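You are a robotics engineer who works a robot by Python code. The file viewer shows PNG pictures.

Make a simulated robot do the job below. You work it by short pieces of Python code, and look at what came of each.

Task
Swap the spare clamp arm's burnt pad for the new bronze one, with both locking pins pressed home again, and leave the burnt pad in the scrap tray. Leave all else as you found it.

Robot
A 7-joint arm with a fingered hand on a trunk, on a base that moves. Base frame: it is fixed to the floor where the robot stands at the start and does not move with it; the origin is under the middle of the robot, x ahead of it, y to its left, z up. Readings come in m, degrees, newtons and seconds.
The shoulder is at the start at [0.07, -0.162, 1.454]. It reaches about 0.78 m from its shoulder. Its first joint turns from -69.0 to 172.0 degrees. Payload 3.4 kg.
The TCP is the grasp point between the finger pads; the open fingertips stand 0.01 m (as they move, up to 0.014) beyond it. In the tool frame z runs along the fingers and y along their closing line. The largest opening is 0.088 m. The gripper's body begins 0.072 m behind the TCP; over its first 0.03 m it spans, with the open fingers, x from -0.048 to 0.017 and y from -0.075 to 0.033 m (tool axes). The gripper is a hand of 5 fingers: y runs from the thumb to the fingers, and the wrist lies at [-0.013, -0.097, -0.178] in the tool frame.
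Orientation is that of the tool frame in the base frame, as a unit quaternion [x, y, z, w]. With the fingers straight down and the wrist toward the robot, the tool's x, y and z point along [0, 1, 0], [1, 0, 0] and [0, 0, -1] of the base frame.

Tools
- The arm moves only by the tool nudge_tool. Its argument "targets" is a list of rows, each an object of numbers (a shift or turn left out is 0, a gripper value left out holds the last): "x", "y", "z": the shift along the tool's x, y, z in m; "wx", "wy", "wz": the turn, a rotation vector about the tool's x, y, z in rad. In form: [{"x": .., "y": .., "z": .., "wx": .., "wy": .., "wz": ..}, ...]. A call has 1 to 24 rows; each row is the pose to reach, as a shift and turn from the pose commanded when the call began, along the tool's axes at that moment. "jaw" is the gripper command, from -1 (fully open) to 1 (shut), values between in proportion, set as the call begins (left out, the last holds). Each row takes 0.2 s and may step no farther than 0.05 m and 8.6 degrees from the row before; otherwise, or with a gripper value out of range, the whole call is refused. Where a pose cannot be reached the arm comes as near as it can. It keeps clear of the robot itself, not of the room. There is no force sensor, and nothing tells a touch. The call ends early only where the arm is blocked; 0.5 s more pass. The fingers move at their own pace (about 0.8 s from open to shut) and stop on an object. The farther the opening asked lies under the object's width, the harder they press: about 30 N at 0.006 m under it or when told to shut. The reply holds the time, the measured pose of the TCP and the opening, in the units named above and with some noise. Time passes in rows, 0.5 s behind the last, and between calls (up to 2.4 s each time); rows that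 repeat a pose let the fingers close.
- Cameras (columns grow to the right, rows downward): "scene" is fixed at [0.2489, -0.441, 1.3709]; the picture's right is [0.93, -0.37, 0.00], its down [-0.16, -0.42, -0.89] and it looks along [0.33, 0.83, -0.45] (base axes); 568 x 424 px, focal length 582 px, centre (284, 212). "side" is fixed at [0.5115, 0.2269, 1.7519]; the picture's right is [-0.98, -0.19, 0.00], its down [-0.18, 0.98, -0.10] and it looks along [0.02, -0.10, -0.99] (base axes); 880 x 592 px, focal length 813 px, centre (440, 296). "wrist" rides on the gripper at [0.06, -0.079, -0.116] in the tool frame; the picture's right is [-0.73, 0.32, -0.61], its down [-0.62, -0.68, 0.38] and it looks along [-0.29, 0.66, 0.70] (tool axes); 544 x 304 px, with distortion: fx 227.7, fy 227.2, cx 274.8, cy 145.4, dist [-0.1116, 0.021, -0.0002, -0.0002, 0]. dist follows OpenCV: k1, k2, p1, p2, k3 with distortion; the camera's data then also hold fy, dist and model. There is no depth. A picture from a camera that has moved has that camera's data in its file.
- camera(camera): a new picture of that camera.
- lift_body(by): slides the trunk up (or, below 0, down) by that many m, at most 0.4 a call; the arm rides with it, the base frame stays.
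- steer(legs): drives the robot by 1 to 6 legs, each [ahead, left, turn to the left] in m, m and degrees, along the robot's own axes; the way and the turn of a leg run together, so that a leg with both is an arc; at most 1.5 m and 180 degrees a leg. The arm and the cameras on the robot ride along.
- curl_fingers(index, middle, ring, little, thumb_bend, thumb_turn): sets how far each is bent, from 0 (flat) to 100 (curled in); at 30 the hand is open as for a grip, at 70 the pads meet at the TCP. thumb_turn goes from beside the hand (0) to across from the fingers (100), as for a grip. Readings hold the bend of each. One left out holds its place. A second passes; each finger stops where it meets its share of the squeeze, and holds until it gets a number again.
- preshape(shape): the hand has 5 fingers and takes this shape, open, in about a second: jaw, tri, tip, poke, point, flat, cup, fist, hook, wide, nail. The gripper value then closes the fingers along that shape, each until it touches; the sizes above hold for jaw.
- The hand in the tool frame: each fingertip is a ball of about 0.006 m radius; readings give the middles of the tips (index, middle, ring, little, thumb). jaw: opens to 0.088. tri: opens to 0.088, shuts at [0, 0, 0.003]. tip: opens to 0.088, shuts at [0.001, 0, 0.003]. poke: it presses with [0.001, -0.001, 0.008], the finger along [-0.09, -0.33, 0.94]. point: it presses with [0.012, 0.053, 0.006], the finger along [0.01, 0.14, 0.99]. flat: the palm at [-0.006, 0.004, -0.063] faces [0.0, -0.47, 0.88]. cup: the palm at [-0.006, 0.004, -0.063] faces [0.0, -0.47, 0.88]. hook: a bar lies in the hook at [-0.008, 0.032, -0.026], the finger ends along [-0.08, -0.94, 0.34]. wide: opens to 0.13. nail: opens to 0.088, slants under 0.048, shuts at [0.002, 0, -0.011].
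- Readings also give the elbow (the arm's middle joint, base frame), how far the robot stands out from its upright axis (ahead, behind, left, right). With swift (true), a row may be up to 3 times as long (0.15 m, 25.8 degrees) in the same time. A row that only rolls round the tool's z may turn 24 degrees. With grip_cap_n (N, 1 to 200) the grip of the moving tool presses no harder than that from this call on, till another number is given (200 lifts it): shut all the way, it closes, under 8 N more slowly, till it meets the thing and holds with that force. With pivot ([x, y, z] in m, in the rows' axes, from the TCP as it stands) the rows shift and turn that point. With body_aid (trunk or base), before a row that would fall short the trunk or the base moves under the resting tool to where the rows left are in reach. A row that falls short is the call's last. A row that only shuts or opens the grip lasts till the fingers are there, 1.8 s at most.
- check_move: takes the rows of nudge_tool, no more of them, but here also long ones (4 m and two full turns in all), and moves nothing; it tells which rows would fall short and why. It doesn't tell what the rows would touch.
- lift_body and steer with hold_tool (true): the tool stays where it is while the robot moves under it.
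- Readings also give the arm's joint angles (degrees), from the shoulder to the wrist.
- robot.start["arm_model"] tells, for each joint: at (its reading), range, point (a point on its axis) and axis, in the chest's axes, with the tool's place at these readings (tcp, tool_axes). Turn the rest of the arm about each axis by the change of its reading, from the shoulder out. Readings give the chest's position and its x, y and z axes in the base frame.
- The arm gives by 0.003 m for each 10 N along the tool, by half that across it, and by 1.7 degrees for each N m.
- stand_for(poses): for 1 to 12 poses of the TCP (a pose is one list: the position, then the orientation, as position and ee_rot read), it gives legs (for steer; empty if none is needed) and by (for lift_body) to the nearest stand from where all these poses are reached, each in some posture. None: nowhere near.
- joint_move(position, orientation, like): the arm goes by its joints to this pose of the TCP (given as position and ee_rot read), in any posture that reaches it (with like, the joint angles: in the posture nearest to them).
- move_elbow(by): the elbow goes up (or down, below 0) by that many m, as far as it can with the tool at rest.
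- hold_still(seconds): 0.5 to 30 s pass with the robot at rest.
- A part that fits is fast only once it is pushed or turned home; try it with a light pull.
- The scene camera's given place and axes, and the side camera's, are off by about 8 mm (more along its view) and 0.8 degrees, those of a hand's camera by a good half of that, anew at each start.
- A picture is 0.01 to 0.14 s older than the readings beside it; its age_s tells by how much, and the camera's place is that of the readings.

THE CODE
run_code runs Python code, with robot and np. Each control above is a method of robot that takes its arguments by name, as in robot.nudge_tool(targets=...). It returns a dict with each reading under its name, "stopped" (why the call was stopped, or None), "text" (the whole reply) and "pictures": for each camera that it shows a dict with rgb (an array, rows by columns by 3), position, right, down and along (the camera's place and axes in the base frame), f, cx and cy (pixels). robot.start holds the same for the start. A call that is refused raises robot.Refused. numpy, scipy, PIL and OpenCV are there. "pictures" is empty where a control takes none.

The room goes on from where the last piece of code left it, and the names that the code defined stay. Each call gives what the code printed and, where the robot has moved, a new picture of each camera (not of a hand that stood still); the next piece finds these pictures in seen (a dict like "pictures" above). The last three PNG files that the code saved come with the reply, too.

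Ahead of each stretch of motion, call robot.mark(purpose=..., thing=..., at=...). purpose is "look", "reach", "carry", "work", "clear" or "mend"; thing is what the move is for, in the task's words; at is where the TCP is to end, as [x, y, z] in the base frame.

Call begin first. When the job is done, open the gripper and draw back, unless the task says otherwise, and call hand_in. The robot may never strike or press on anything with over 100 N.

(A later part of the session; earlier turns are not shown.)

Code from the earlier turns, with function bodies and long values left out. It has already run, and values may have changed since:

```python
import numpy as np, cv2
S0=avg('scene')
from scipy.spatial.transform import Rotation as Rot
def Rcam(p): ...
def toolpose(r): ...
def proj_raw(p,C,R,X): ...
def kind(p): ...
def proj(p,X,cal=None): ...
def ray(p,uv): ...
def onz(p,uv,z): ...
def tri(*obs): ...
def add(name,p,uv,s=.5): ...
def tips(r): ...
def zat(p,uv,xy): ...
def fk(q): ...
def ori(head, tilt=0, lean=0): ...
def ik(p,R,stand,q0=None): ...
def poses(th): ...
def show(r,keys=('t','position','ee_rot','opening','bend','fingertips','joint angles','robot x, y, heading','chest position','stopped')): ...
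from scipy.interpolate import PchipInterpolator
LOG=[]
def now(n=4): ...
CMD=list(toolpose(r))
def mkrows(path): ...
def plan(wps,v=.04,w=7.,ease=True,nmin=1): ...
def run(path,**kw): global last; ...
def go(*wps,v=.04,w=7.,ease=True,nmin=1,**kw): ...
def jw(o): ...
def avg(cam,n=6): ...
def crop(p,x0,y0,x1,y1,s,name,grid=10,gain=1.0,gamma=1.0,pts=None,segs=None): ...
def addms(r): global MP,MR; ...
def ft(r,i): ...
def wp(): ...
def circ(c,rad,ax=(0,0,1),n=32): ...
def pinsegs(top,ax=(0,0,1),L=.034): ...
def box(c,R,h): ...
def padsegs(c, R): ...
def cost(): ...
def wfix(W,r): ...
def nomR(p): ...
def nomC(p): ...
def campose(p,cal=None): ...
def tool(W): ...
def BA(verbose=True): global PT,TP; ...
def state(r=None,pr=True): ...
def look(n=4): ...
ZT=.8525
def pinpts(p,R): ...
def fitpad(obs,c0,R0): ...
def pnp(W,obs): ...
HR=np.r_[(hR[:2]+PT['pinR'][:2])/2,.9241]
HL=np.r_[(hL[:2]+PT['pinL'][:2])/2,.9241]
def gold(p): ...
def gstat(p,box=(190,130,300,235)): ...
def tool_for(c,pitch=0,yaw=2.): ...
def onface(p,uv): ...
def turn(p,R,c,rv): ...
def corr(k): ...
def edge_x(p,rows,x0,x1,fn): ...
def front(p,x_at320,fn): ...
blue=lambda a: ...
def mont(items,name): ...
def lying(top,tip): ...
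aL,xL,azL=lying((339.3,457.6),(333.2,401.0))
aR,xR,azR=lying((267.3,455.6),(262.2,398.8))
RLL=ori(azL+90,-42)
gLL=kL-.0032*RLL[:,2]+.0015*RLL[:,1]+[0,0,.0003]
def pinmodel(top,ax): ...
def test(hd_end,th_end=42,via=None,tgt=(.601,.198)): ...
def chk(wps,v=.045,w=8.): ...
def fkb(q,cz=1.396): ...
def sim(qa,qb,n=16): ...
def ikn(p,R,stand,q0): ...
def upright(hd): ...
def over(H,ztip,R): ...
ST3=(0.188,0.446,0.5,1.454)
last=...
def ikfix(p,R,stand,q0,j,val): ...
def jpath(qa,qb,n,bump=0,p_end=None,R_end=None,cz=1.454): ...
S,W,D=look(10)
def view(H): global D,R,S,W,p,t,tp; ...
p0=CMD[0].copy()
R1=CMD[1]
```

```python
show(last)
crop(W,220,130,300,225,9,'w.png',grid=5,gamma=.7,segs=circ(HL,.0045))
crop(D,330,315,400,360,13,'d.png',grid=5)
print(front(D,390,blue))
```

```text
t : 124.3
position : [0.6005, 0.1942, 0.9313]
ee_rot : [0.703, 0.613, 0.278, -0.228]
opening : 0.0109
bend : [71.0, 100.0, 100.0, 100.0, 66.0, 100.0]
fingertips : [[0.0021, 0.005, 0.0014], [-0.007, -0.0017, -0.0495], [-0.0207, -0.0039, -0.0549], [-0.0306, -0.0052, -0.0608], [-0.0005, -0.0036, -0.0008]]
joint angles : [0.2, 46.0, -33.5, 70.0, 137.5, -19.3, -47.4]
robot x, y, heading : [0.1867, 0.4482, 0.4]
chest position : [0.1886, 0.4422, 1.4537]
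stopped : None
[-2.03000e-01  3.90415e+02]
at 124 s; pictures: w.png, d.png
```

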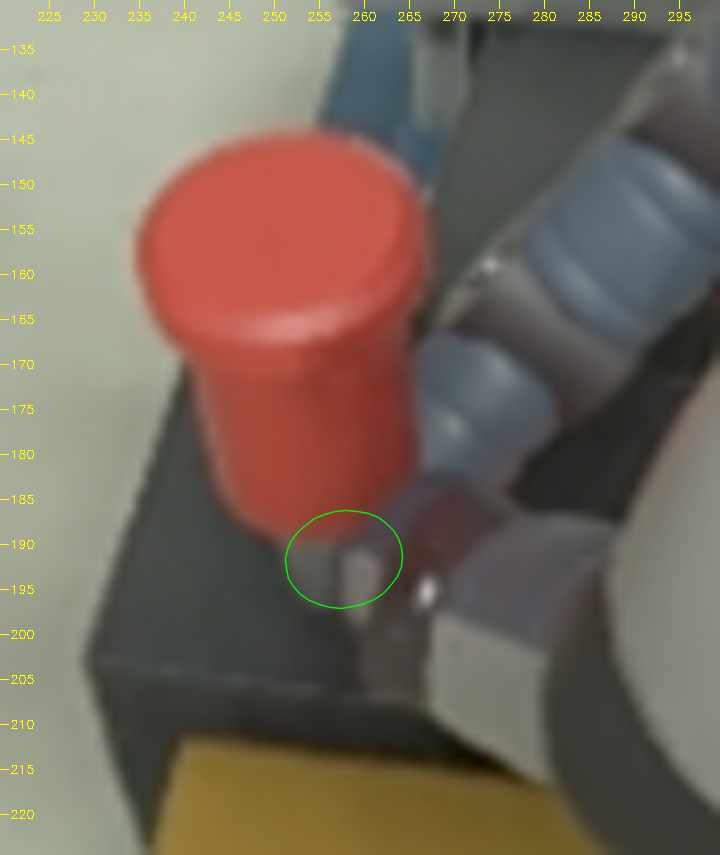

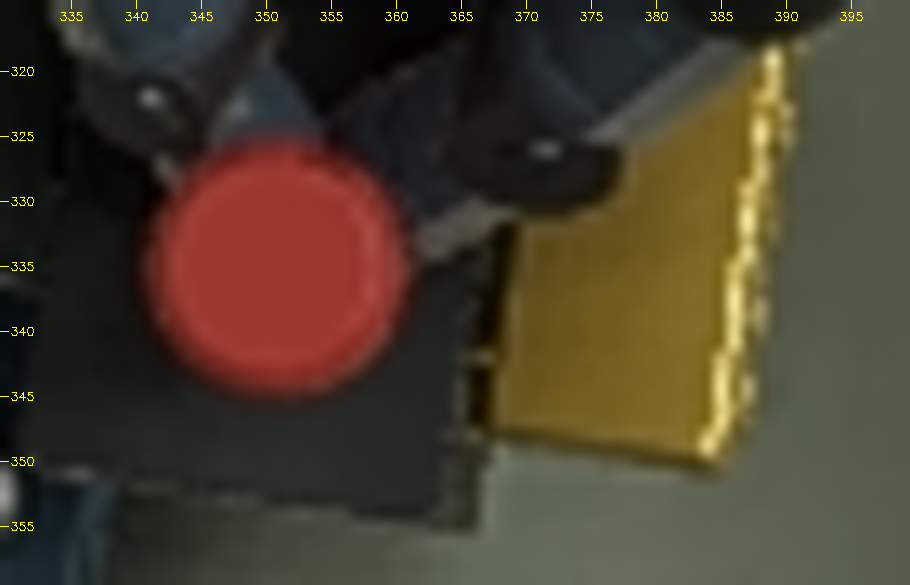

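```python
print(proj(W,PT['hFL']))
top=tri((W,(250.3,155.4)),(D,(350.5,335.0))); print(top,(top-HL)*1000,proj(W,top),proj(D,top))
print(np.round(tips(last)-HL,4))
crop(W,220,130,300,225,9,'w.png',grid=5,gamma=.7,segs=pinsegs(top)+circ(HL,.0045))
```

```text
[[229.06497444 201.38628053]]
[0.60075929 0.2023275  0.96024485] [ 0.34782891  1.3843241  36.14485311] [[250.76135636 155.27596611]] [[350.57412395 335.27464629]]
[[ 0.0054 -0.005   0.0077]
 [-0.0078 -0.0444  0.0392]
 [-0.0118 -0.0577  0.0339]
 [-0.0147 -0.0687  0.0316]
 [-0.0036 -0.0071  0.0074]]
at 124 s; pictures: w.png
```

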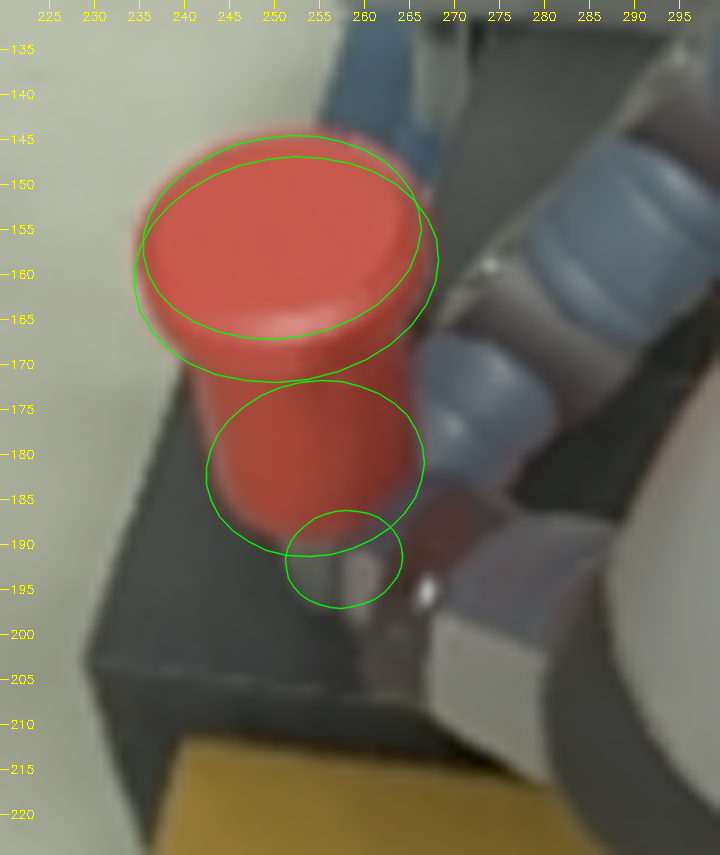

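```python
p0=CMD[0].copy(); R1=CMD[1]
mid=np.array([.0007,0,.0025])
def presspose(H,h,R):  # fingertip balls' underside h above the head's top
    return np.array([H[0],H[1]+.001,H[2]+h+.006])-R@mid
pa=presspose(HL,.046,R1); print(pa,p0)
robot.mark(purpose='reach',thing='first locking pin',at=[float(x) for x in pa])
r=run([(p0+[0,0,.002],R1),(p0+[0,0,.004],R1),(p0+[0,.001,.014],R1),((p0+pa)/2+[0,0,.009],R1),(pa+[0,0,-.003],R1),(pa,R1)],jaw=jw(.038))
r=run([(pa,R1)],jaw=1,grip_cap_n=25)
show(r); view(HL); print(np.round(tips(last)-HL,4)[[0,4]])
crop(W,220,140,310,250,8,'w.png',grid=5,gamma=.7,segs=pinsegs(HL+[0,0,.0365]))
```

```text
[0.6000808  0.19976926 0.97748014] [0.60051457 0.19583627 0.93286806]
t 126.0 pos [0.6007 0.1997 0.9764] err mm [ 0.6 -0.1 -1.1] rot err [-0.2 -0.  -0.2] open 0.037 stopped None q [0.3, 55.3, -39.3, 83.6, 136.4, -10.9, -37.3]
t 127.9 pos [0.6007 0.1997 0.9762] err mm [ 0.6 -0.1 -1.3] rot err [ 0.  -0.2 -0.1] open 0.0 stopped None q [0.3, 55.3, -39.2, 83.5, 136.4, -11.0, -37.4]
t : 127.9
position : [0.6007, 0.1997, 0.9762]
ee_rot : [0.702, 0.614, 0.279, -0.229]
opening : 0.0
bend : [70.0, 93.0, 95.0, 96.0, 70.0, 100.0]
fingertips : [[0.0024, 0.0033, 0.0026], [-0.0067, -0.0037, -0.0397], [-0.0218, -0.0053, -0.0474], [-0.0299, -0.0065, -0.0519], [0.0002, -0.0052, 0.0027]]
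joint angles : [0.3, 55.3, -39.2, 83.5, 136.4, -11.0, -37.4]
robot x, y, heading : [0.1867, 0.4483, 0.4]
chest position : [0.1891, 0.4444, 1.4543]
stopped : None
est [0.6006 0.2002 0.9758] off cmd mm [ 0.5  0.4 -1.7] deg [-0.17 -0.03 -0.15]
top [ 1.   3.4 64.1] tip [1.  3.6 2.1] hole in wrist [[268.73457106 222.88388837]] chest [0.1891, 0.4444, 1.4543]
[[ 0.0041  0.0018  0.0519]
 [-0.0045  0.0014  0.0501]]
at 128 s; pictures: scene, wrist, side, s.png, d.png, w.png
```

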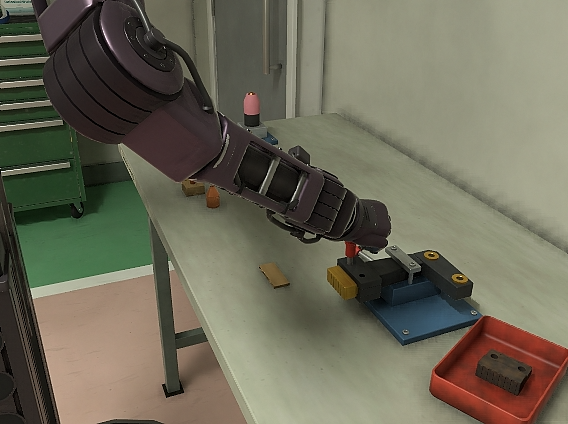

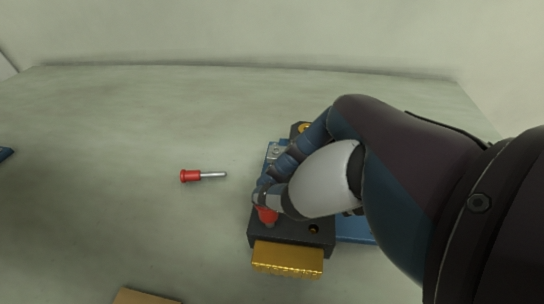

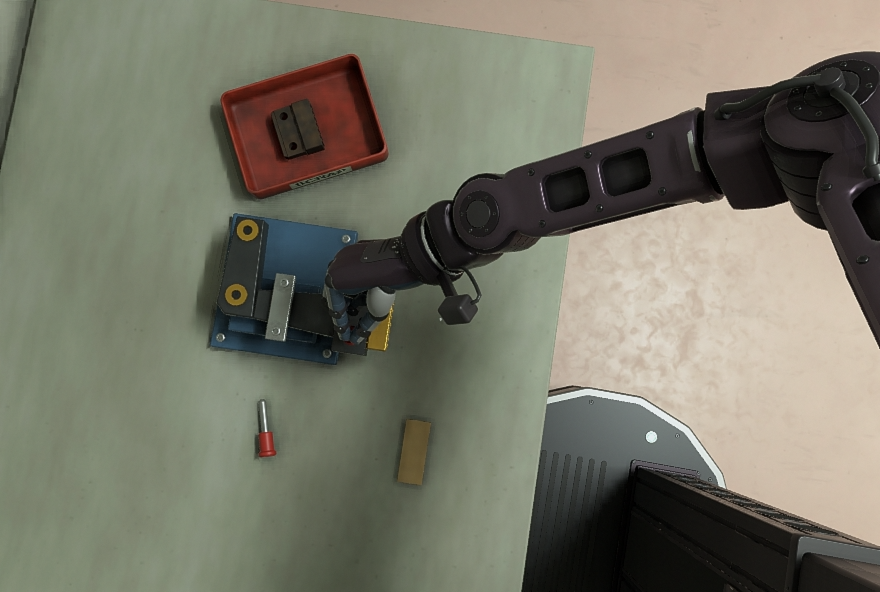

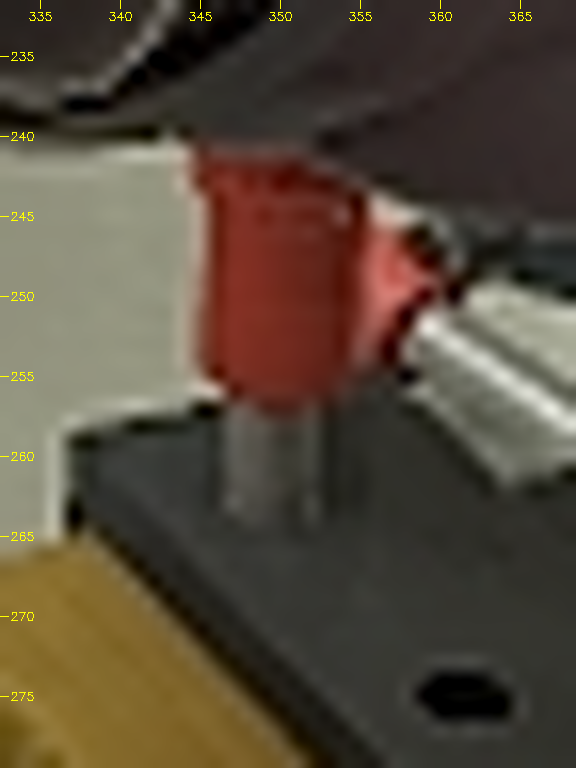

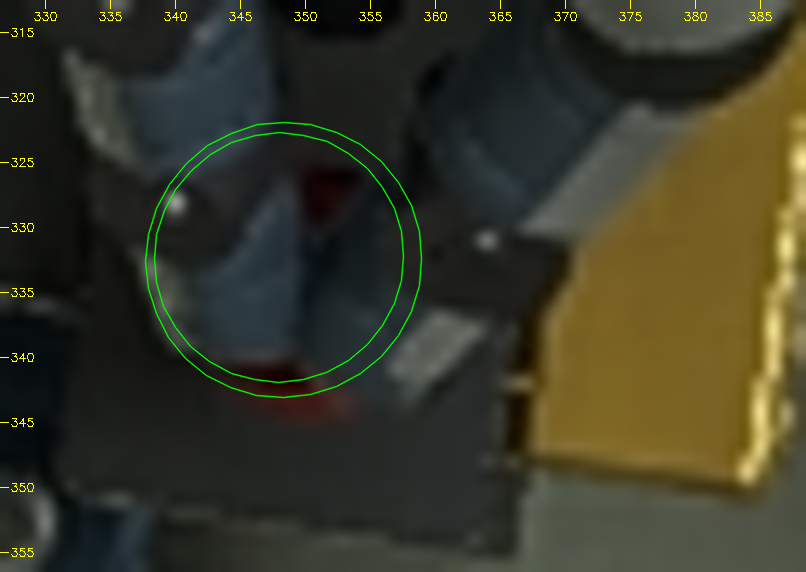

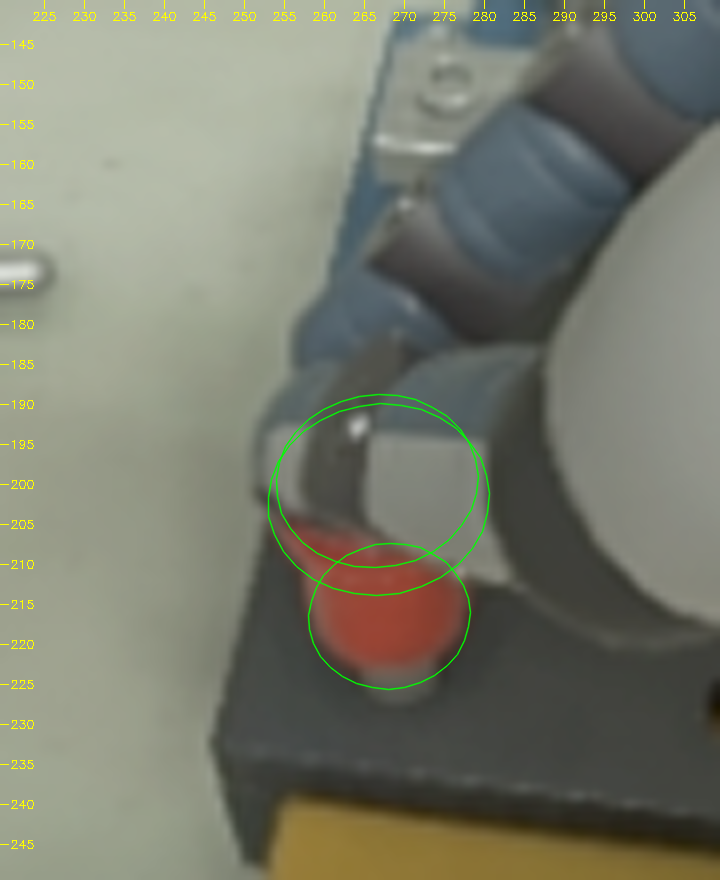

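```python
p0=CMD[0].copy(); R1=CMD[1]
robot.mark(purpose='work',thing='first locking pin',at=[float(x) for x in presspose(HL,.0255,R1)])
r=go((p0+[0,-.0005,-.014],R1),v=.0035)
view(HL); print(np.round(tips(last)-HL,4)[[0,4]],last['bend'])
crop(W,220,140,310,250,8,'w.png',grid=5,gamma=.7,segs=pinsegs(HL+[0,0,.0305]))
```

```text
t 129.8 pos [0.6007 0.1983 0.9662] err mm [ 0.6 -1.   2.7] rot err [-0.1 -0.3 -0.1] open 0.0 stopped None q [-0.6, 52.8, -36.9, 80.6, 136.0, -13.2, -39.4]
est [0.6012 0.198  0.966 ] off cmd mm [ 1.1 -1.3  2.6] deg [-0.13 -0.42 -0.21]
top [ 1.5  1.3 54.4] tip [ 1.9  1.4 -7.6] hole in wrist [[265.37358167 217.7998976 ]] chest [0.189, 0.4445, 1.4542]
[[-0.0156 -0.0009  0.0493]
 [ 0.0088 -0.011   0.0419]] [78.0, 95.0, 98.0, 99.0, 75.0, 100.0]
at 131 s; pictures: scene, wrist, side, s.png, d.png, w.png
```

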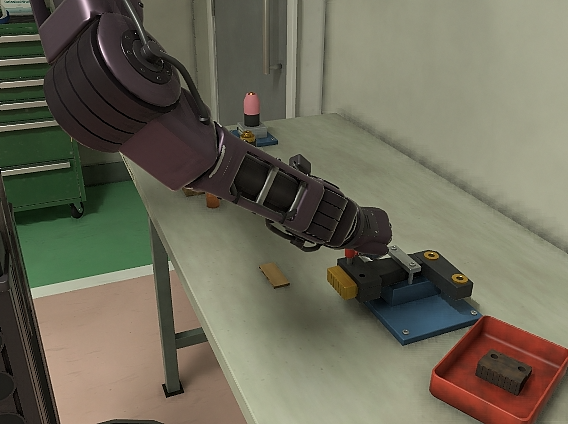

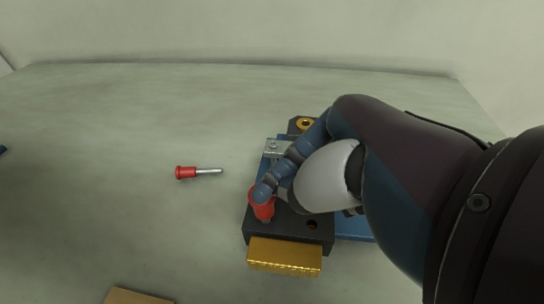

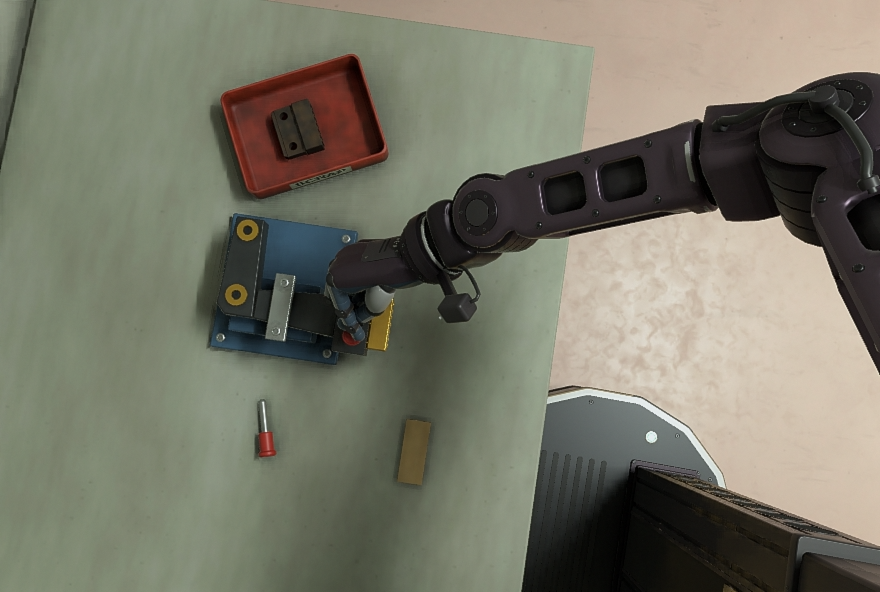

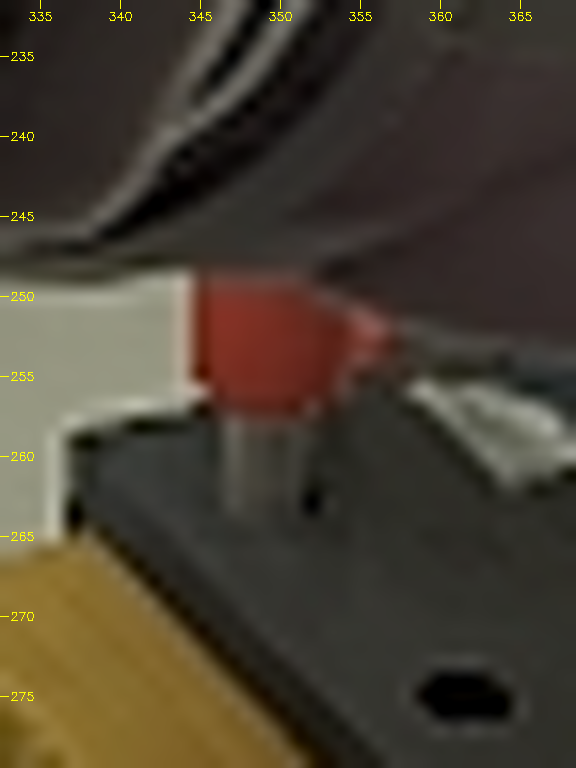

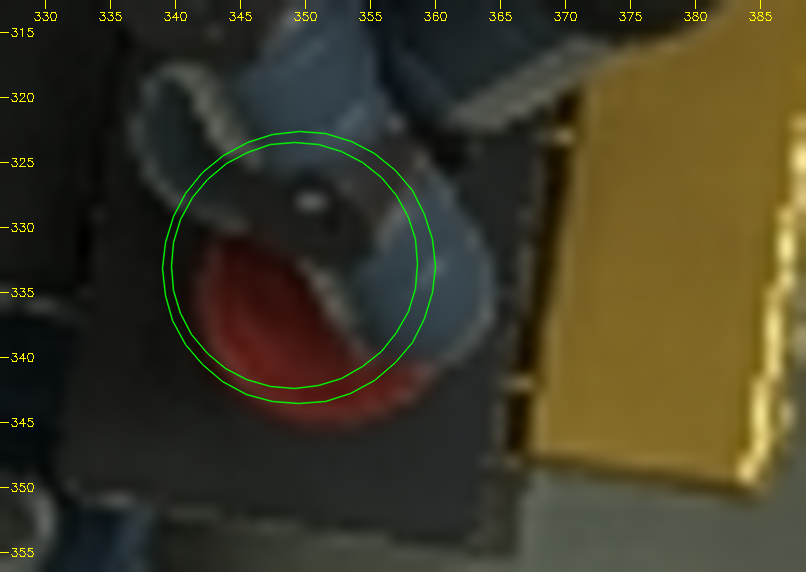

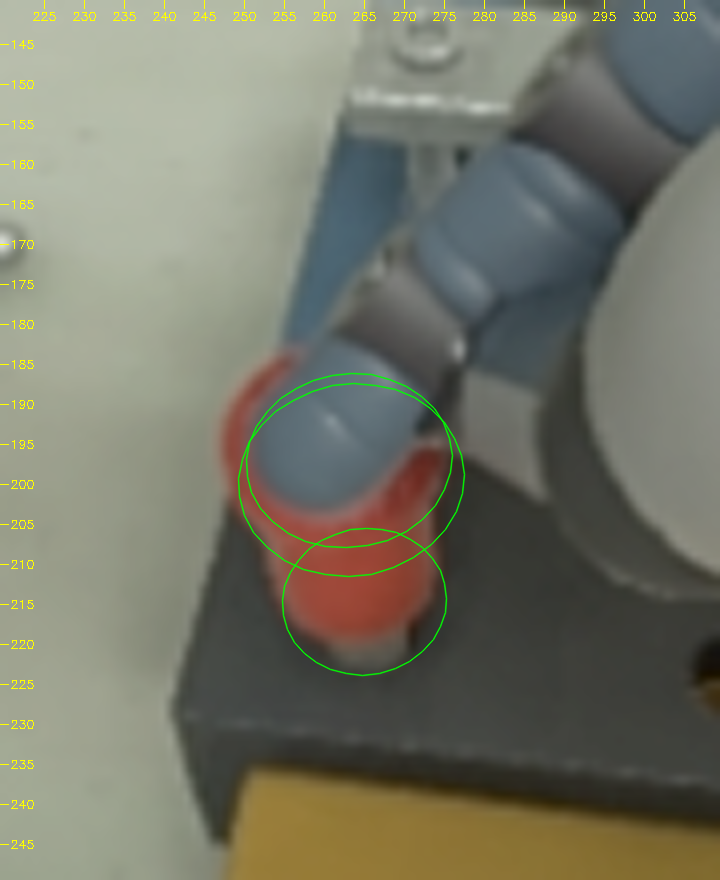

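```python
for i,(c,Rc,r) in enumerate(LOG):
    p_,R_=toolpose(r)
    print(i,r['t'],np.round(c,4),'err',np.round((p_-c)*1000,1),'open',r['opening'],r['bend'][0],r['bend'][4],r['stopped'],np.round(r['chest position'],4))
```

```text
0 7.8 [0.6024 0.2001 0.982 ] err [0.5 2.5 0.6] open 0.0449 49.0 51.0 None [0.1884 0.4449 1.454 ]
1 9.1 [0.6012 0.2006 0.94  ] err [ 0.8 -1.1 -0.5] open 0.0449 49.0 51.0 None [0.1883 0.445  1.454 ]
2 11.4 [0.6012 0.2006 0.94  ] err [-3.7  0.6 -1.6] open 0.0049 69.0 66.0 None [0.1858 0.4447 1.4544]
3 12.9 [0.6002 0.2006 0.952 ] err [-1.4 -1.  -4.3] open 0.0 59.0 68.0 None [0.1891 0.4442 1.4542]
4 14.2 [0.6002 0.2006 0.967 ] err [-1.8 -0.6 -2.3] open 0.0 64.0 68.0 None [0.1875 0.4443 1.4543]
5 15.1 [0.6002 0.2006 0.973 ] err [-0.6 -0.2 -1.2] open 0.0 63.0 68.0 None [0.1878 0.4447 1.4542]
6 16.8 [0.6002 0.2006 0.973 ] err [-0.9 -0.5 -0.1] open 0.0459 48.0 49.0 None [0.189  0.4449 1.4548]
7 18.3 [0.6025 0.1649 0.9405] err [-0.5 -1.7 -1.9] open 0.0459 48.0 49.0 None [0.1891 0.4449 1.4548]
8 19.8 [0.6025 0.1649 0.9405] err [-0.3 -1.7 -1.6] open 0.0093 66.0 65.0 None [0.189  0.4447 1.4548]
9 21.9 [0.6025 0.1649 0.9705] err [-1.5 -0.1  0.7] open 0.0089 65.0 65.0 None [0.1892 0.4446 1.4548]
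10 23.3 [0.6025 0.1649 0.9705] err [-1.8  0.   0.7] open 0.0461 49.0 49.0 None [0.189  0.4447 1.4548]
11 27.6 [0.5574 0.1813 0.9555] err [ 0.3 -3.2 -1.2] open 0.0466 49.0 49.0 None [0.1884 0.4448 1.4543]
12 30.4 [0.5775 0.182  0.9107] err [-1.2  1.6  1.6] open 0.0707 42.0 41.0 None [0.1885 0.4449 1.4542]
13 31.8 [0.5775 0.182  0.9107] err [-0.6  1.6  0.5] open 0.0514 46.0 49.0 None [0.1893 0.4458 1.4543]
14 32.9 [0.5675 0.1816 0.9107] err [ 4.6  2.5 -0. ] open 0.0488 46.0 51.0 None [0.1913 0.4455 1.4547]
15 33.8 [0.5795 0.182  0.9107] err [-2.9  2.3  0.5] open 0.0484 46.0 51.0 None [0.1876 0.4434 1.4548]
16 35.4 [0.5795 0.182  0.9107] err [-1.5  1.9  0.6] open 0.0832 31.0 34.0 None [0.1878 0.4437 1.4548]
17 39.4 [0.5991 0.137  0.9871] err [ 1.3 -0.7 -1.2] open 0.0832 31.0 34.0 None [0.1882 0.4444 1.4525]
18 40.9 [0.6026 0.1615 0.9623] err [ 0.4 -0.2 -0. ] open 0.0552 44.0 45.0 None [0.1882 0.4446 1.4525]
19 42.6 [0.6026 0.1615 0.9623] err [ 0.4 -0.2  0.1] open 0.0105 66.0 64.0 None [0.1882 0.4446 1.4525]
20 44.3 [0.6026 0.1615 0.9973] err [-0.1 -2.7  1.2] open 0.0106 67.0 64.0 None [0.1883 0.4445 1.4525]
21 48.3 [0.6791 0.3343 0.8762] err [ 1.9 -0.1 -1.7] open 0.0095 67.0 64.0 None [0.1902 0.4447 1.4542]
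22 49.2 [0.6811 0.3345 0.8635] err [ 0.5 -0.9 -0.8] open 0.0095 67.0 64.0 None [0.1901 0.4448 1.4542]
23 50.7 [0.6811 0.3345 0.8635] err [ 0.3 -1.3 -1. ] open 0.042 50.0 51.0 None [0.1901 0.4447 1.4542]
24 54.4 [0.5993 0.1965 0.9738] err [-3.4 -0.7  0.3] open 0.0419 50.0 52.0 None [0.1886 0.4439 1.4541]
25 55.4 [0.6005 0.1973 0.9618] err [ 0.2 -0.4  0.3] open 0.0419 50.0 52.0 None [0.1885 0.4439 1.4541]
26 56.7 [0.6005 0.1973 0.9618] err [ 0.3 -0.7  0.3] open 0.0083 66.0 64.0 None [0.1884 0.4438 1.4541]
27 58.6 [0.6005 0.1973 0.9948] err [ 1.9  2.1 -2.3] open 0.0083 65.0 64.0 None [0.1884 0.4438 1.4541]
28 62.1 [0.6046 0.3216 0.8717] err [-0.2  0.   0.4] open 0.0057 65.0 66.0 None [0.1895 0.4452 1.4541]
29 63.2 [0.604  0.3215 0.8627] err [ 0.5 -0.2  0.3] open 0.0087 66.0 64.0 None [0.1896 0.4452 1.4541]
30 64.5 [0.604  0.3215 0.8627] err [ 0.4 -0.1  0. ] open 0.0424 50.0 51.0 None [0.1896 0.4452 1.4541]
31 69.3 [0.5585 0.1813 0.9515] err [ 1.7 -0.6  1.2] open 0.0771 34.0 36.0 None [0.1881 0.4447 1.4543]
32 70.9 [0.5775 0.1827 0.9107] err [-0.   0.2 -1.3] open 0.0771 34.0 36.0 None [0.1886 0.4453 1.4545]
33 72.6 [0.5775 0.1827 0.9107] err [-0.1  0.3 -1.2] open 0.0476 48.0 48.0 None [0.1886 0.4453 1.4545]
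34 73.3 [0.5715 0.1824 0.9107] err [ 1.9 -1.1 -1.9] open 0.0457 48.0 50.0 None [0.1889 0.4449 1.4523]
35 75.7 [0.5416 0.1814 0.9107] err [-0.6 -0.4 -1.6] open 0.0455 48.0 50.0 None [0.1884 0.4448 1.4523]
36 78.9 [ 0.7   -0.02   0.942] err [-1.8 -0.3  0. ] open 0.0456 48.0 50.0 None [0.1893 0.4433 1.4533]
37 81.3 [ 0.7051 -0.0219  0.8688] err [-1.8 -0.7  1.7] open 0.0456 48.0 50.0 None [0.1889 0.4447 1.3966]
38 82.6 [ 0.7051 -0.0219  0.8688] err [0.2 1.3 0.2] open 0.0677 39.0 40.0 None [0.189  0.4446 1.3965]
39 86.4 [0.4743 0.0858 0.9034] err [ 0.9  1.7 -1.1] open 0.0671 39.0 39.0 None [0.1886 0.4439 1.3959]
40 87.9 [0.4684 0.1017 0.8671] err [-0.9 -0.7  0.5] open 0.0671 39.0 39.0 None [0.1885 0.444  1.3959]
41 89.4 [0.4684 0.1017 0.8671] err [-1.  -1.2  0.1] open 0.0477 47.0 52.0 None [0.1885 0.4439 1.3959]
42 93.3 [0.5403 0.1809 0.9113] err [ 0.7 -2.2 -1.2] open 0.0444 47.0 55.0 None [0.1889 0.4447 1.3962]
43 94.6 [0.5461 0.1815 0.912 ] err [-2.8  1.1  0.6] open 0.0409 46.0 55.0 None [0.1881 0.4451 1.3958]
44 96.0 [0.5622 0.1836 0.9128] err [-6.1  0.8 -1.1] open 0.0405 46.0 60.0 None [0.1852 0.4457 1.3958]
45 96.8 [0.5547 0.1845 0.9128] err [ 4.  -1.1 -0.4] open 0.041 45.0 60.0 None [0.1879 0.4442 1.3956]
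46 97.9 [0.5649 0.1863 0.9141] err [-6.  -0.2 -1.3] open 0.0411 44.0 60.0 None [0.1857 0.4449 1.3945]
47 99.2 [0.5642 0.186  0.914 ] err [-0.5 -1.  -1.1] open 0.041 45.0 60.0 None [0.1871 0.4452 1.3947]
48 100.4 [0.5796 0.1868 0.914 ] err [-1.2 -0.4 -1. ] open 0.041 45.0 60.0 None [0.1866 0.4452 1.3947]
49 101.8 [0.5796 0.1868 0.914 ] err [ 0.6 -0.7 -1.6] open 0.0746 35.0 37.0 None [0.1875 0.4455 1.3947]
50 106.4 [0.6033 0.3207 0.8838] err [-0.1 -1.2 -0.5] open 0.0745 35.0 37.0 None [0.1883 0.445  1.395 ]
51 107.9 [0.603 0.321 0.863] err [ 1.5 -0.5 -1. ] open 0.0356 55.0 54.0 None [0.1882 0.4451 1.395 ]
52 109.0 [0.603 0.321 0.863] err [ 1.3 -0.5 -0.8] open 0.013 66.0 65.0 None [0.1881 0.4452 1.395 ]
53 110.5 [0.603 0.321 0.908] err [ 0.9 -1.6 -0.6] open 0.0128 66.0 65.0 None [0.1882 0.4451 1.395 ]
54 116.1 [0.601  0.1982 0.9919] err [1.  1.2 0. ] open 0.0132 66.0 65.0 None [0.1884 0.4431 1.4527]
55 117.6 [0.5996 0.1951 0.9767] err [-2.1  1.3  1.8] open 0.0131 66.0 65.0 None [0.189  0.4438 1.4548]
56 118.6 [0.6015 0.1953 0.9732] err [-0.4  2.   0. ] open 0.0126 66.0 65.0 None [0.1892 0.4438 1.4544]
57 119.7 [0.6001 0.1948 0.9702] err [0.9 1.2 0.6] open 0.0127 66.0 65.0 None [0.1886 0.4442 1.4545]
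58 121.0 [0.5996 0.1958 0.9652] err [-0.8  0.6  0.1] open 0.0127 66.0 65.0 None [0.1892 0.4439 1.4544]
59 122.2 [0.5996 0.1958 0.9532] err [-1.2  0.6  0.5] open 0.0129 66.0 65.0 None [0.1888 0.4442 1.4544]
60 124.3 [0.6005 0.1958 0.9329] err [-0.  -1.6 -1.6] open 0.0109 71.0 66.0 None [0.1886 0.4422 1.4537]
61 126.0 [0.6001 0.1998 0.9775] err [ 0.6 -0.1 -1.1] open 0.037 52.0 53.0 None [0.1891 0.4443 1.4543]
62 127.9 [0.6001 0.1998 0.9775] err [ 0.6 -0.1 -1.3] open 0.0 70.0 70.0 None [0.1891 0.4444 1.4543]
63 129.8 [0.6001 0.1993 0.9635] err [ 0.6 -1.   2.7] open 0.0 78.0 75.0 None [0.189  0.4445 1.4542]
at 131 s; pictures: none, as the robot has not moved
```

```python
gLR=aR+(gLL-aL)+[-.0003,.0003,-.0006]; hovR=gLR+[0,0,.02]
qa=np.array(last['joint angles'])
for j5 in (125,135,145):
    qb,e=ikfix(hovR+[0,0,.02],RLL,ST3,[18,1,-42,44,127,46,-134],4,j5); print(qb.round(),e)
qb,e=ikfix(hovR+[0,0,.02],RLL,ST3,[10,8,-42,54,127,50,-134],4,130)
sv=[CMD[0].copy(),CMD[1].copy()]
up=[(CMD[0]+[0,0,.009],CMD[1]),(CMD[0]+[0,0,.022],CMD[1])]
CMD[0]=up[-1][0]
qa2,e=ikfix(CMD[0],CMD[1],ST3,qa,4,qa[4])
mid_=jpath(qa2,qb,17,.03,hovR+[0,0,.004],RLL)
CMD[0],CMD[1]=sv
path=up+mid_+[(hovR,RLL)]
pp=[tuple(CMD)]+path
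FT=np.array([[0,.028,.003],[0,-.028,.002],[-.007,-.003,-.04],[-.021,-.006,-.046],[-.031,-.007,-.052]])
for a,b in zip(pp,pp[1:]):
    f=b[0]+FT@b[1].T
    print(np.round(b[0],3),'idx',np.round(f[0],3),'thumb',np.round(f[1],3),'little',np.round(f[4],3),round(np.degrees(Rot.from_matrix(a[1].T@b[1]).magnitude()),1))
r=robot.check_move(targets=mkrows(path+[(gLR,RLL)])); print(r['text'][:300])
crop(S0,335,235,375,285,14,'s0.png',grid=5,gamma=.8)
crop(D,235,385,295,470,10,'d.png',segs=pinmodel(aR,xR))
```

```text
[   9.   -2.  -24.   62.  125.   45. -157.] 2.9543064178796974e-16
[  14.    5.  -41.   62.  135.   53. -148.] 4.502486252759895e-16
[  21.   11.  -58.   62.  145.   60. -138.] 2.54040503871599e-16
[0.6   0.199 0.972] idx [0.628 0.197 0.971] thumb [0.573 0.204 0.97 ] little [0.585 0.143 0.99 ] 0.0
[0.6   0.199 0.985] idx [0.628 0.197 0.984] thumb [0.573 0.204 0.983] little [0.585 0.143 1.003] 0.0
[0.607 0.202 0.983] idx [0.635 0.2   0.983] thumb [0.579 0.207 0.98 ] little [0.591 0.146 1.002] 3.1
[0.619 0.206 0.979] idx [0.647 0.204 0.98 ] thumb [0.592 0.211 0.973] little [0.602 0.152 1.001] 5.8
[0.633 0.211 0.974] idx [0.66  0.209 0.978] thumb [0.606 0.215 0.966] little [0.613 0.159 1.   ] 6.6
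[0.645 0.216 0.969] idx [0.673 0.215 0.974] thumb [0.619 0.22  0.959] little [0.624 0.167 0.998] 6.5
[0.656 0.222 0.964] idx [0.683 0.221 0.971] thumb [0.63  0.224 0.953] little [0.633 0.176 0.997] 6.3
[0.666 0.227 0.958] idx [0.693 0.227 0.966] thumb [0.641 0.229 0.946] little [0.642 0.185 0.995] 6.2
[0.674 0.234 0.952] idx [0.701 0.234 0.961] thumb [0.649 0.234 0.939] little [0.649 0.196 0.992] 6.1
[0.681 0.241 0.945] idx [0.708 0.242 0.954] thumb [0.656 0.24  0.932] little [0.655 0.207 0.989] 6.1
[0.686 0.248 0.938] idx [0.713 0.25  0.947] thumb [0.661 0.246 0.925] little [0.66  0.22  0.985] 6.0
[0.69  0.257 0.931] idx [0.716 0.26  0.939] thumb [0.665 0.253 0.918] little [0.664 0.234 0.981] 6.0
[0.692 0.266 0.923] idx [0.719 0.27  0.93 ] thumb [0.667 0.262 0.911] little [0.667 0.248 0.975] 6.1
[0.692 0.277 0.915] idx [0.719 0.281 0.921] thumb [0.667 0.271 0.904] little [0.669 0.265 0.97 ] 6.1
[0.691 0.289 0.907] idx [0.718 0.294 0.911] thumb [0.665 0.282 0.898] little [0.67  0.282 0.964] 6.2
[0.689 0.302 0.9  ] idx [0.716 0.308 0.902] thumb [0.663 0.294 0.893] little [0.671 0.3   0.958] 6.3
[0.685 0.316 0.893] idx [0.712 0.323 0.893] thumb [0.659 0.307 0.889] little [0.67  0.32  0.952] 6.4
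[0.681 0.328 0.889] idx [0.709 0.334 0.888] thumb [0.655 0.318 0.886] little [0.67  0.335 0.948] 4.9
[0.68  0.333 0.887] idx [0.707 0.34  0.885] thumb [0.653 0.323 0.886] little [0.669 0.342 0.947] 2.3
[0.68  0.333 0.883] idx [0.707 0.34  0.881] thumb [0.653 0.323 0.882] little [0.669 0.342 0.943] 0.0
every row is in reach
fingertips at the last pose, as now bent (base frame): [[0.669, 0.333, 0.86], [0.67, 0.354, 0.898], [0.668, 0.346, 0.912], [0.668, 0.343, 0.921], [0.687, 0.333, 0.867]]
at 131 s; pictures: scene, wrist, side, s0.png, d.png
```

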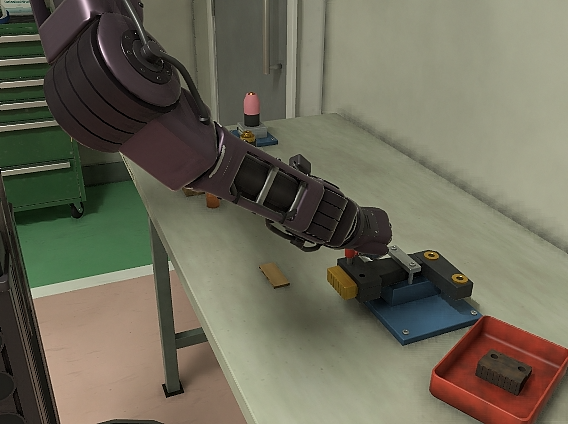

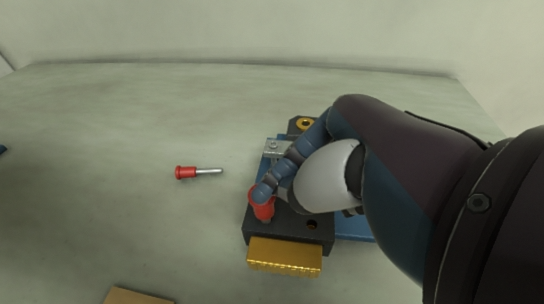

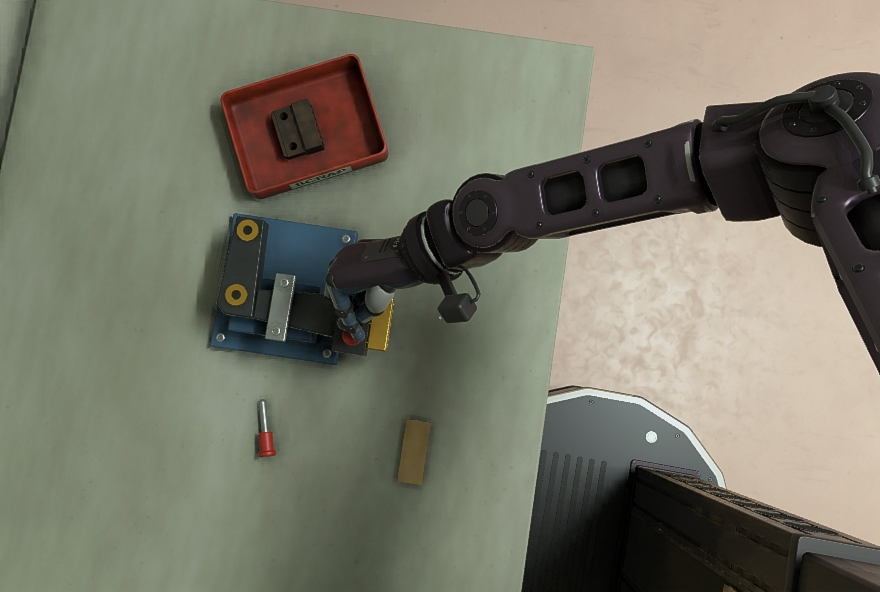

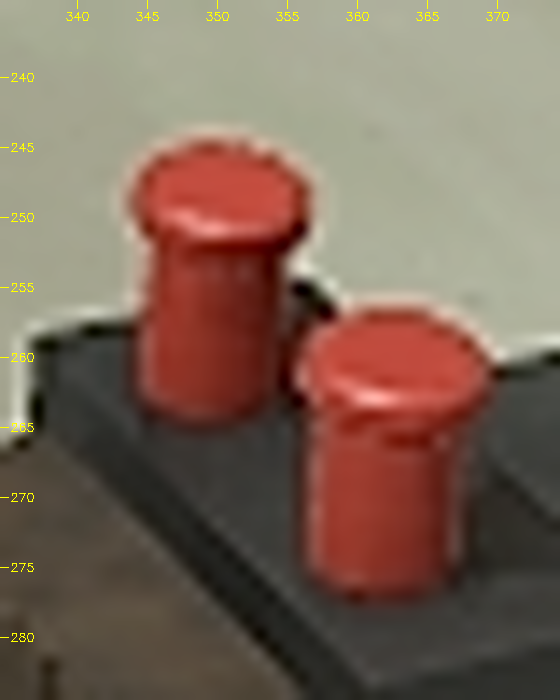

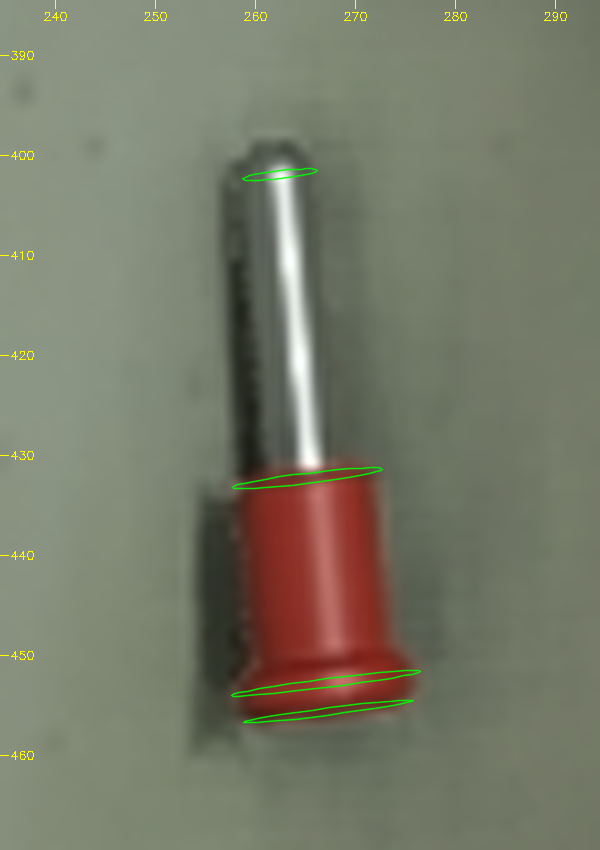

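```python
def clear(path,FT=FT):
    for i,(p_,R_) in enumerate(path):
        f=p_+FT@R_.T
        dcap=min(np.linalg.norm(np.r_[max(0,np.linalg.norm(x[:2]-HL[:2])-.01),max(0,x[2]-.9635)]) for x in f)-.006
        dbox=min(np.linalg.norm(np.maximum(0,np.maximum([.565,.10,.85]-x,x-[.76,.225,.932]))) for x in f)-.006
        print(i,np.round(p_,3),'cap %.3f clamp %.3f table %.3f'%(dcap,dbox,f[:,2].min()-.006-ZT))
sv=[CMD[0].copy(),CMD[1].copy()]
up=[(CMD[0]+[0,0,.010],CMD[1]),(CMD[0]+[0,.001,.026],CMD[1])]
CMD[0]=up[-1][0]
m_=jpath(qa2,qb,17,0,hovR+[0,0,.004],RLL)
CMD[0],CMD[1]=sv
n=17; wt=np.ones(n); wt[0]=.45; wt[1]=.85; wt[-1]=.35; wt[-2]=.75; ss=np.cumsum(wt)/wt.sum()
fp=PchipInterpolator([0,.25,.55,.8,1],[up[-1][0],[.63,.222,.995],[.672,.272,.968],[.684,.312,.922],hovR+[0,0,.004]])
path=up+[(np.array(fp(s)),R_) for s,(p_,R_) in zip(ss,m_)]+[(hovR,RLL)]
clear(path)
r=robot.check_move(targets=mkrows(path+[(gLR,RLL)])); print(r['text'][:300])
```

```text
0 [0.6   0.199 0.973] cap 0.014 clamp 0.033 table 0.113
1 [0.6   0.2   0.989] cap 0.024 clamp 0.049 table 0.129
2 [0.603 0.202 0.991] cap 0.023 clamp 0.050 table 0.129
3 [0.61  0.206 0.993] cap 0.020 clamp 0.050 table 0.129
4 [0.617 0.211 0.995] cap 0.019 clamp 0.049 table 0.128
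5 [0.625 0.218 0.995] cap 0.018 clamp 0.047 table 0.127
6 [0.634 0.226 0.995] cap 0.021 clamp 0.045 table 0.125
7 [0.644 0.235 0.991] cap 0.028 clamp 0.042 table 0.120
8 [0.655 0.247 0.985] cap 0.040 clamp 0.040 table 0.114
9 [0.664 0.259 0.977] cap 0.053 clamp 0.040 table 0.106
10 [0.671 0.27  0.969] cap 0.065 clamp 0.043 table 0.098
11 [0.676 0.281 0.96 ] cap 0.074 clamp 0.049 table 0.089
12 [0.68  0.292 0.948] cap 0.083 clamp 0.057 table 0.078
13 [0.683 0.303 0.935] cap 0.094 clamp 0.066 table 0.066
14 [0.684 0.312 0.922] cap 0.103 clamp 0.074 table 0.055
15 [0.684 0.32  0.911] cap 0.109 clamp 0.081 table 0.046
16 [0.682 0.327 0.899] cap 0.113 clamp 0.087 table 0.037
17 [0.681 0.331 0.891] cap 0.116 clamp 0.090 table 0.030
18 [0.68  0.333 0.887] cap 0.117 clamp 0.092 table 0.026
19 [0.68  0.333 0.883] cap 0.117 clamp 0.092 table 0.022
every row is in reach
fingertips at the last pose, as now bent (base frame): [[0.669, 0.333, 0.86], [0.67, 0.354, 0.898], [0.668, 0.346, 0.912], [0.668, 0.343, 0.921], [0.687, 0.333, 0.867]]
at 131 s; pictures: scene, wrist, side
```

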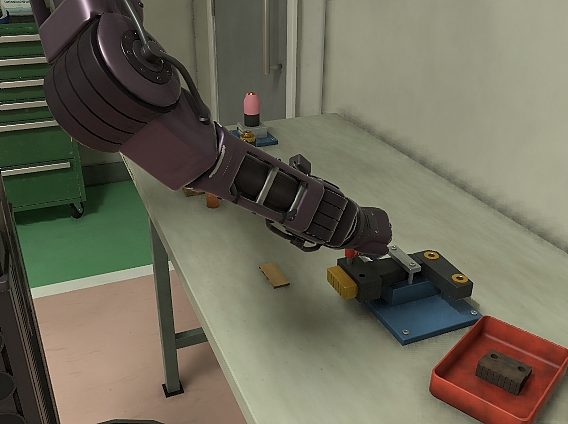

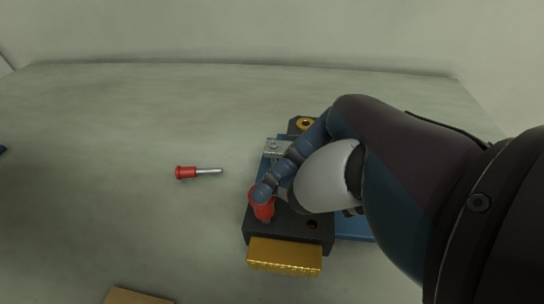

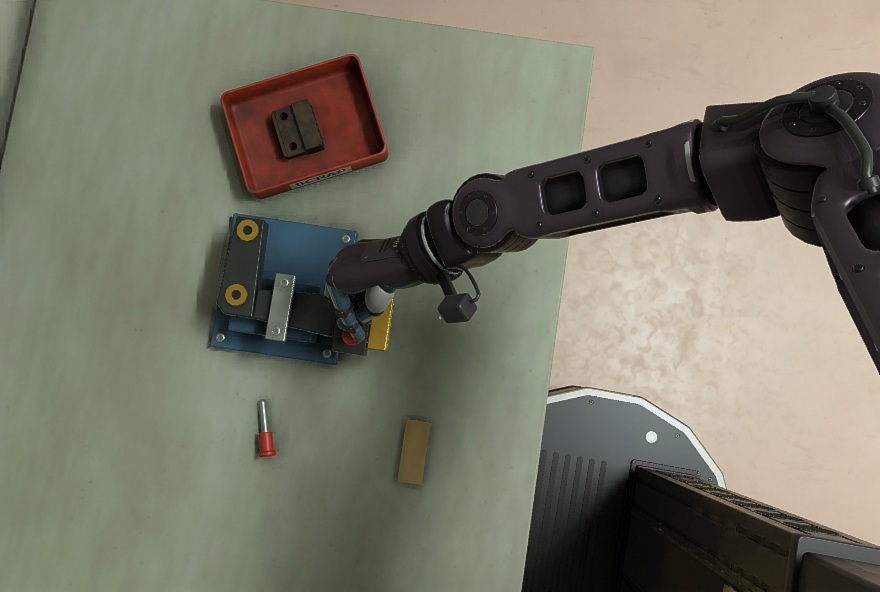

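```python
robot.mark(purpose='reach',thing='second locking pin',at=[float(x) for x in gLR])
r=run(path,jaw=jw(.038),grip_cap_n=9); show(r)
S,W,D=look(8); p,R=state()
crop(W,180,130,300,260,7,'w.png',segs=pinmodel(aR,xR))
crop(S,330,228,380,285,14,'s.png',grid=5,gamma=.8,segs=pinsegs(HL+[0,0,.039]))
crop(D,325,280,400,360,11,'d.png',grid=5,segs=pinsegs(HL+[0,0,.039])[:64]+circ(HR,.0045))
print(front(D,390,blue))
```

```text
t 135.9 pos [0.6809 0.332  0.8824] err mm [ 1.3 -1.3 -0.8] rot err [-0.3 -0.  -0.2] open 0.0377 stopped None q [26.2, 10.4, -70.8, 53.6, 149.7, 59.2, -127.3]
t : 135.9
position : [0.6809, 0.332, 0.8824]
ee_rot : [0.546, 0.756, -0.212, 0.292]
opening : 0.0377
bend : [52.0, 93.0, 95.0, 96.0, 53.0, 100.0]
fingertips : [[0.0002, 0.025, 0.004], [-0.0064, -0.0032, -0.0401], [-0.0214, -0.0061, -0.0476], [-0.0308, -0.0074, -0.0527], [-0.0008, -0.0261, 0.0019]]
joint angles : [26.2, 10.4, -70.8, 53.6, 149.7, 59.2, -127.3]
robot x, y, heading : [0.1867, 0.4483, 0.4]
chest position : [0.1886, 0.4454, 1.4531]
stopped : None
est [0.68   0.3319 0.8826] off cmd mm [ 0.4 -1.3 -0.6] deg [-0.17 -0.06 -0.19]
[-1.74000e-01  3.89813e+02]
at 136 s; pictures: scene, wrist, side, w.png, s.png, d.png
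```

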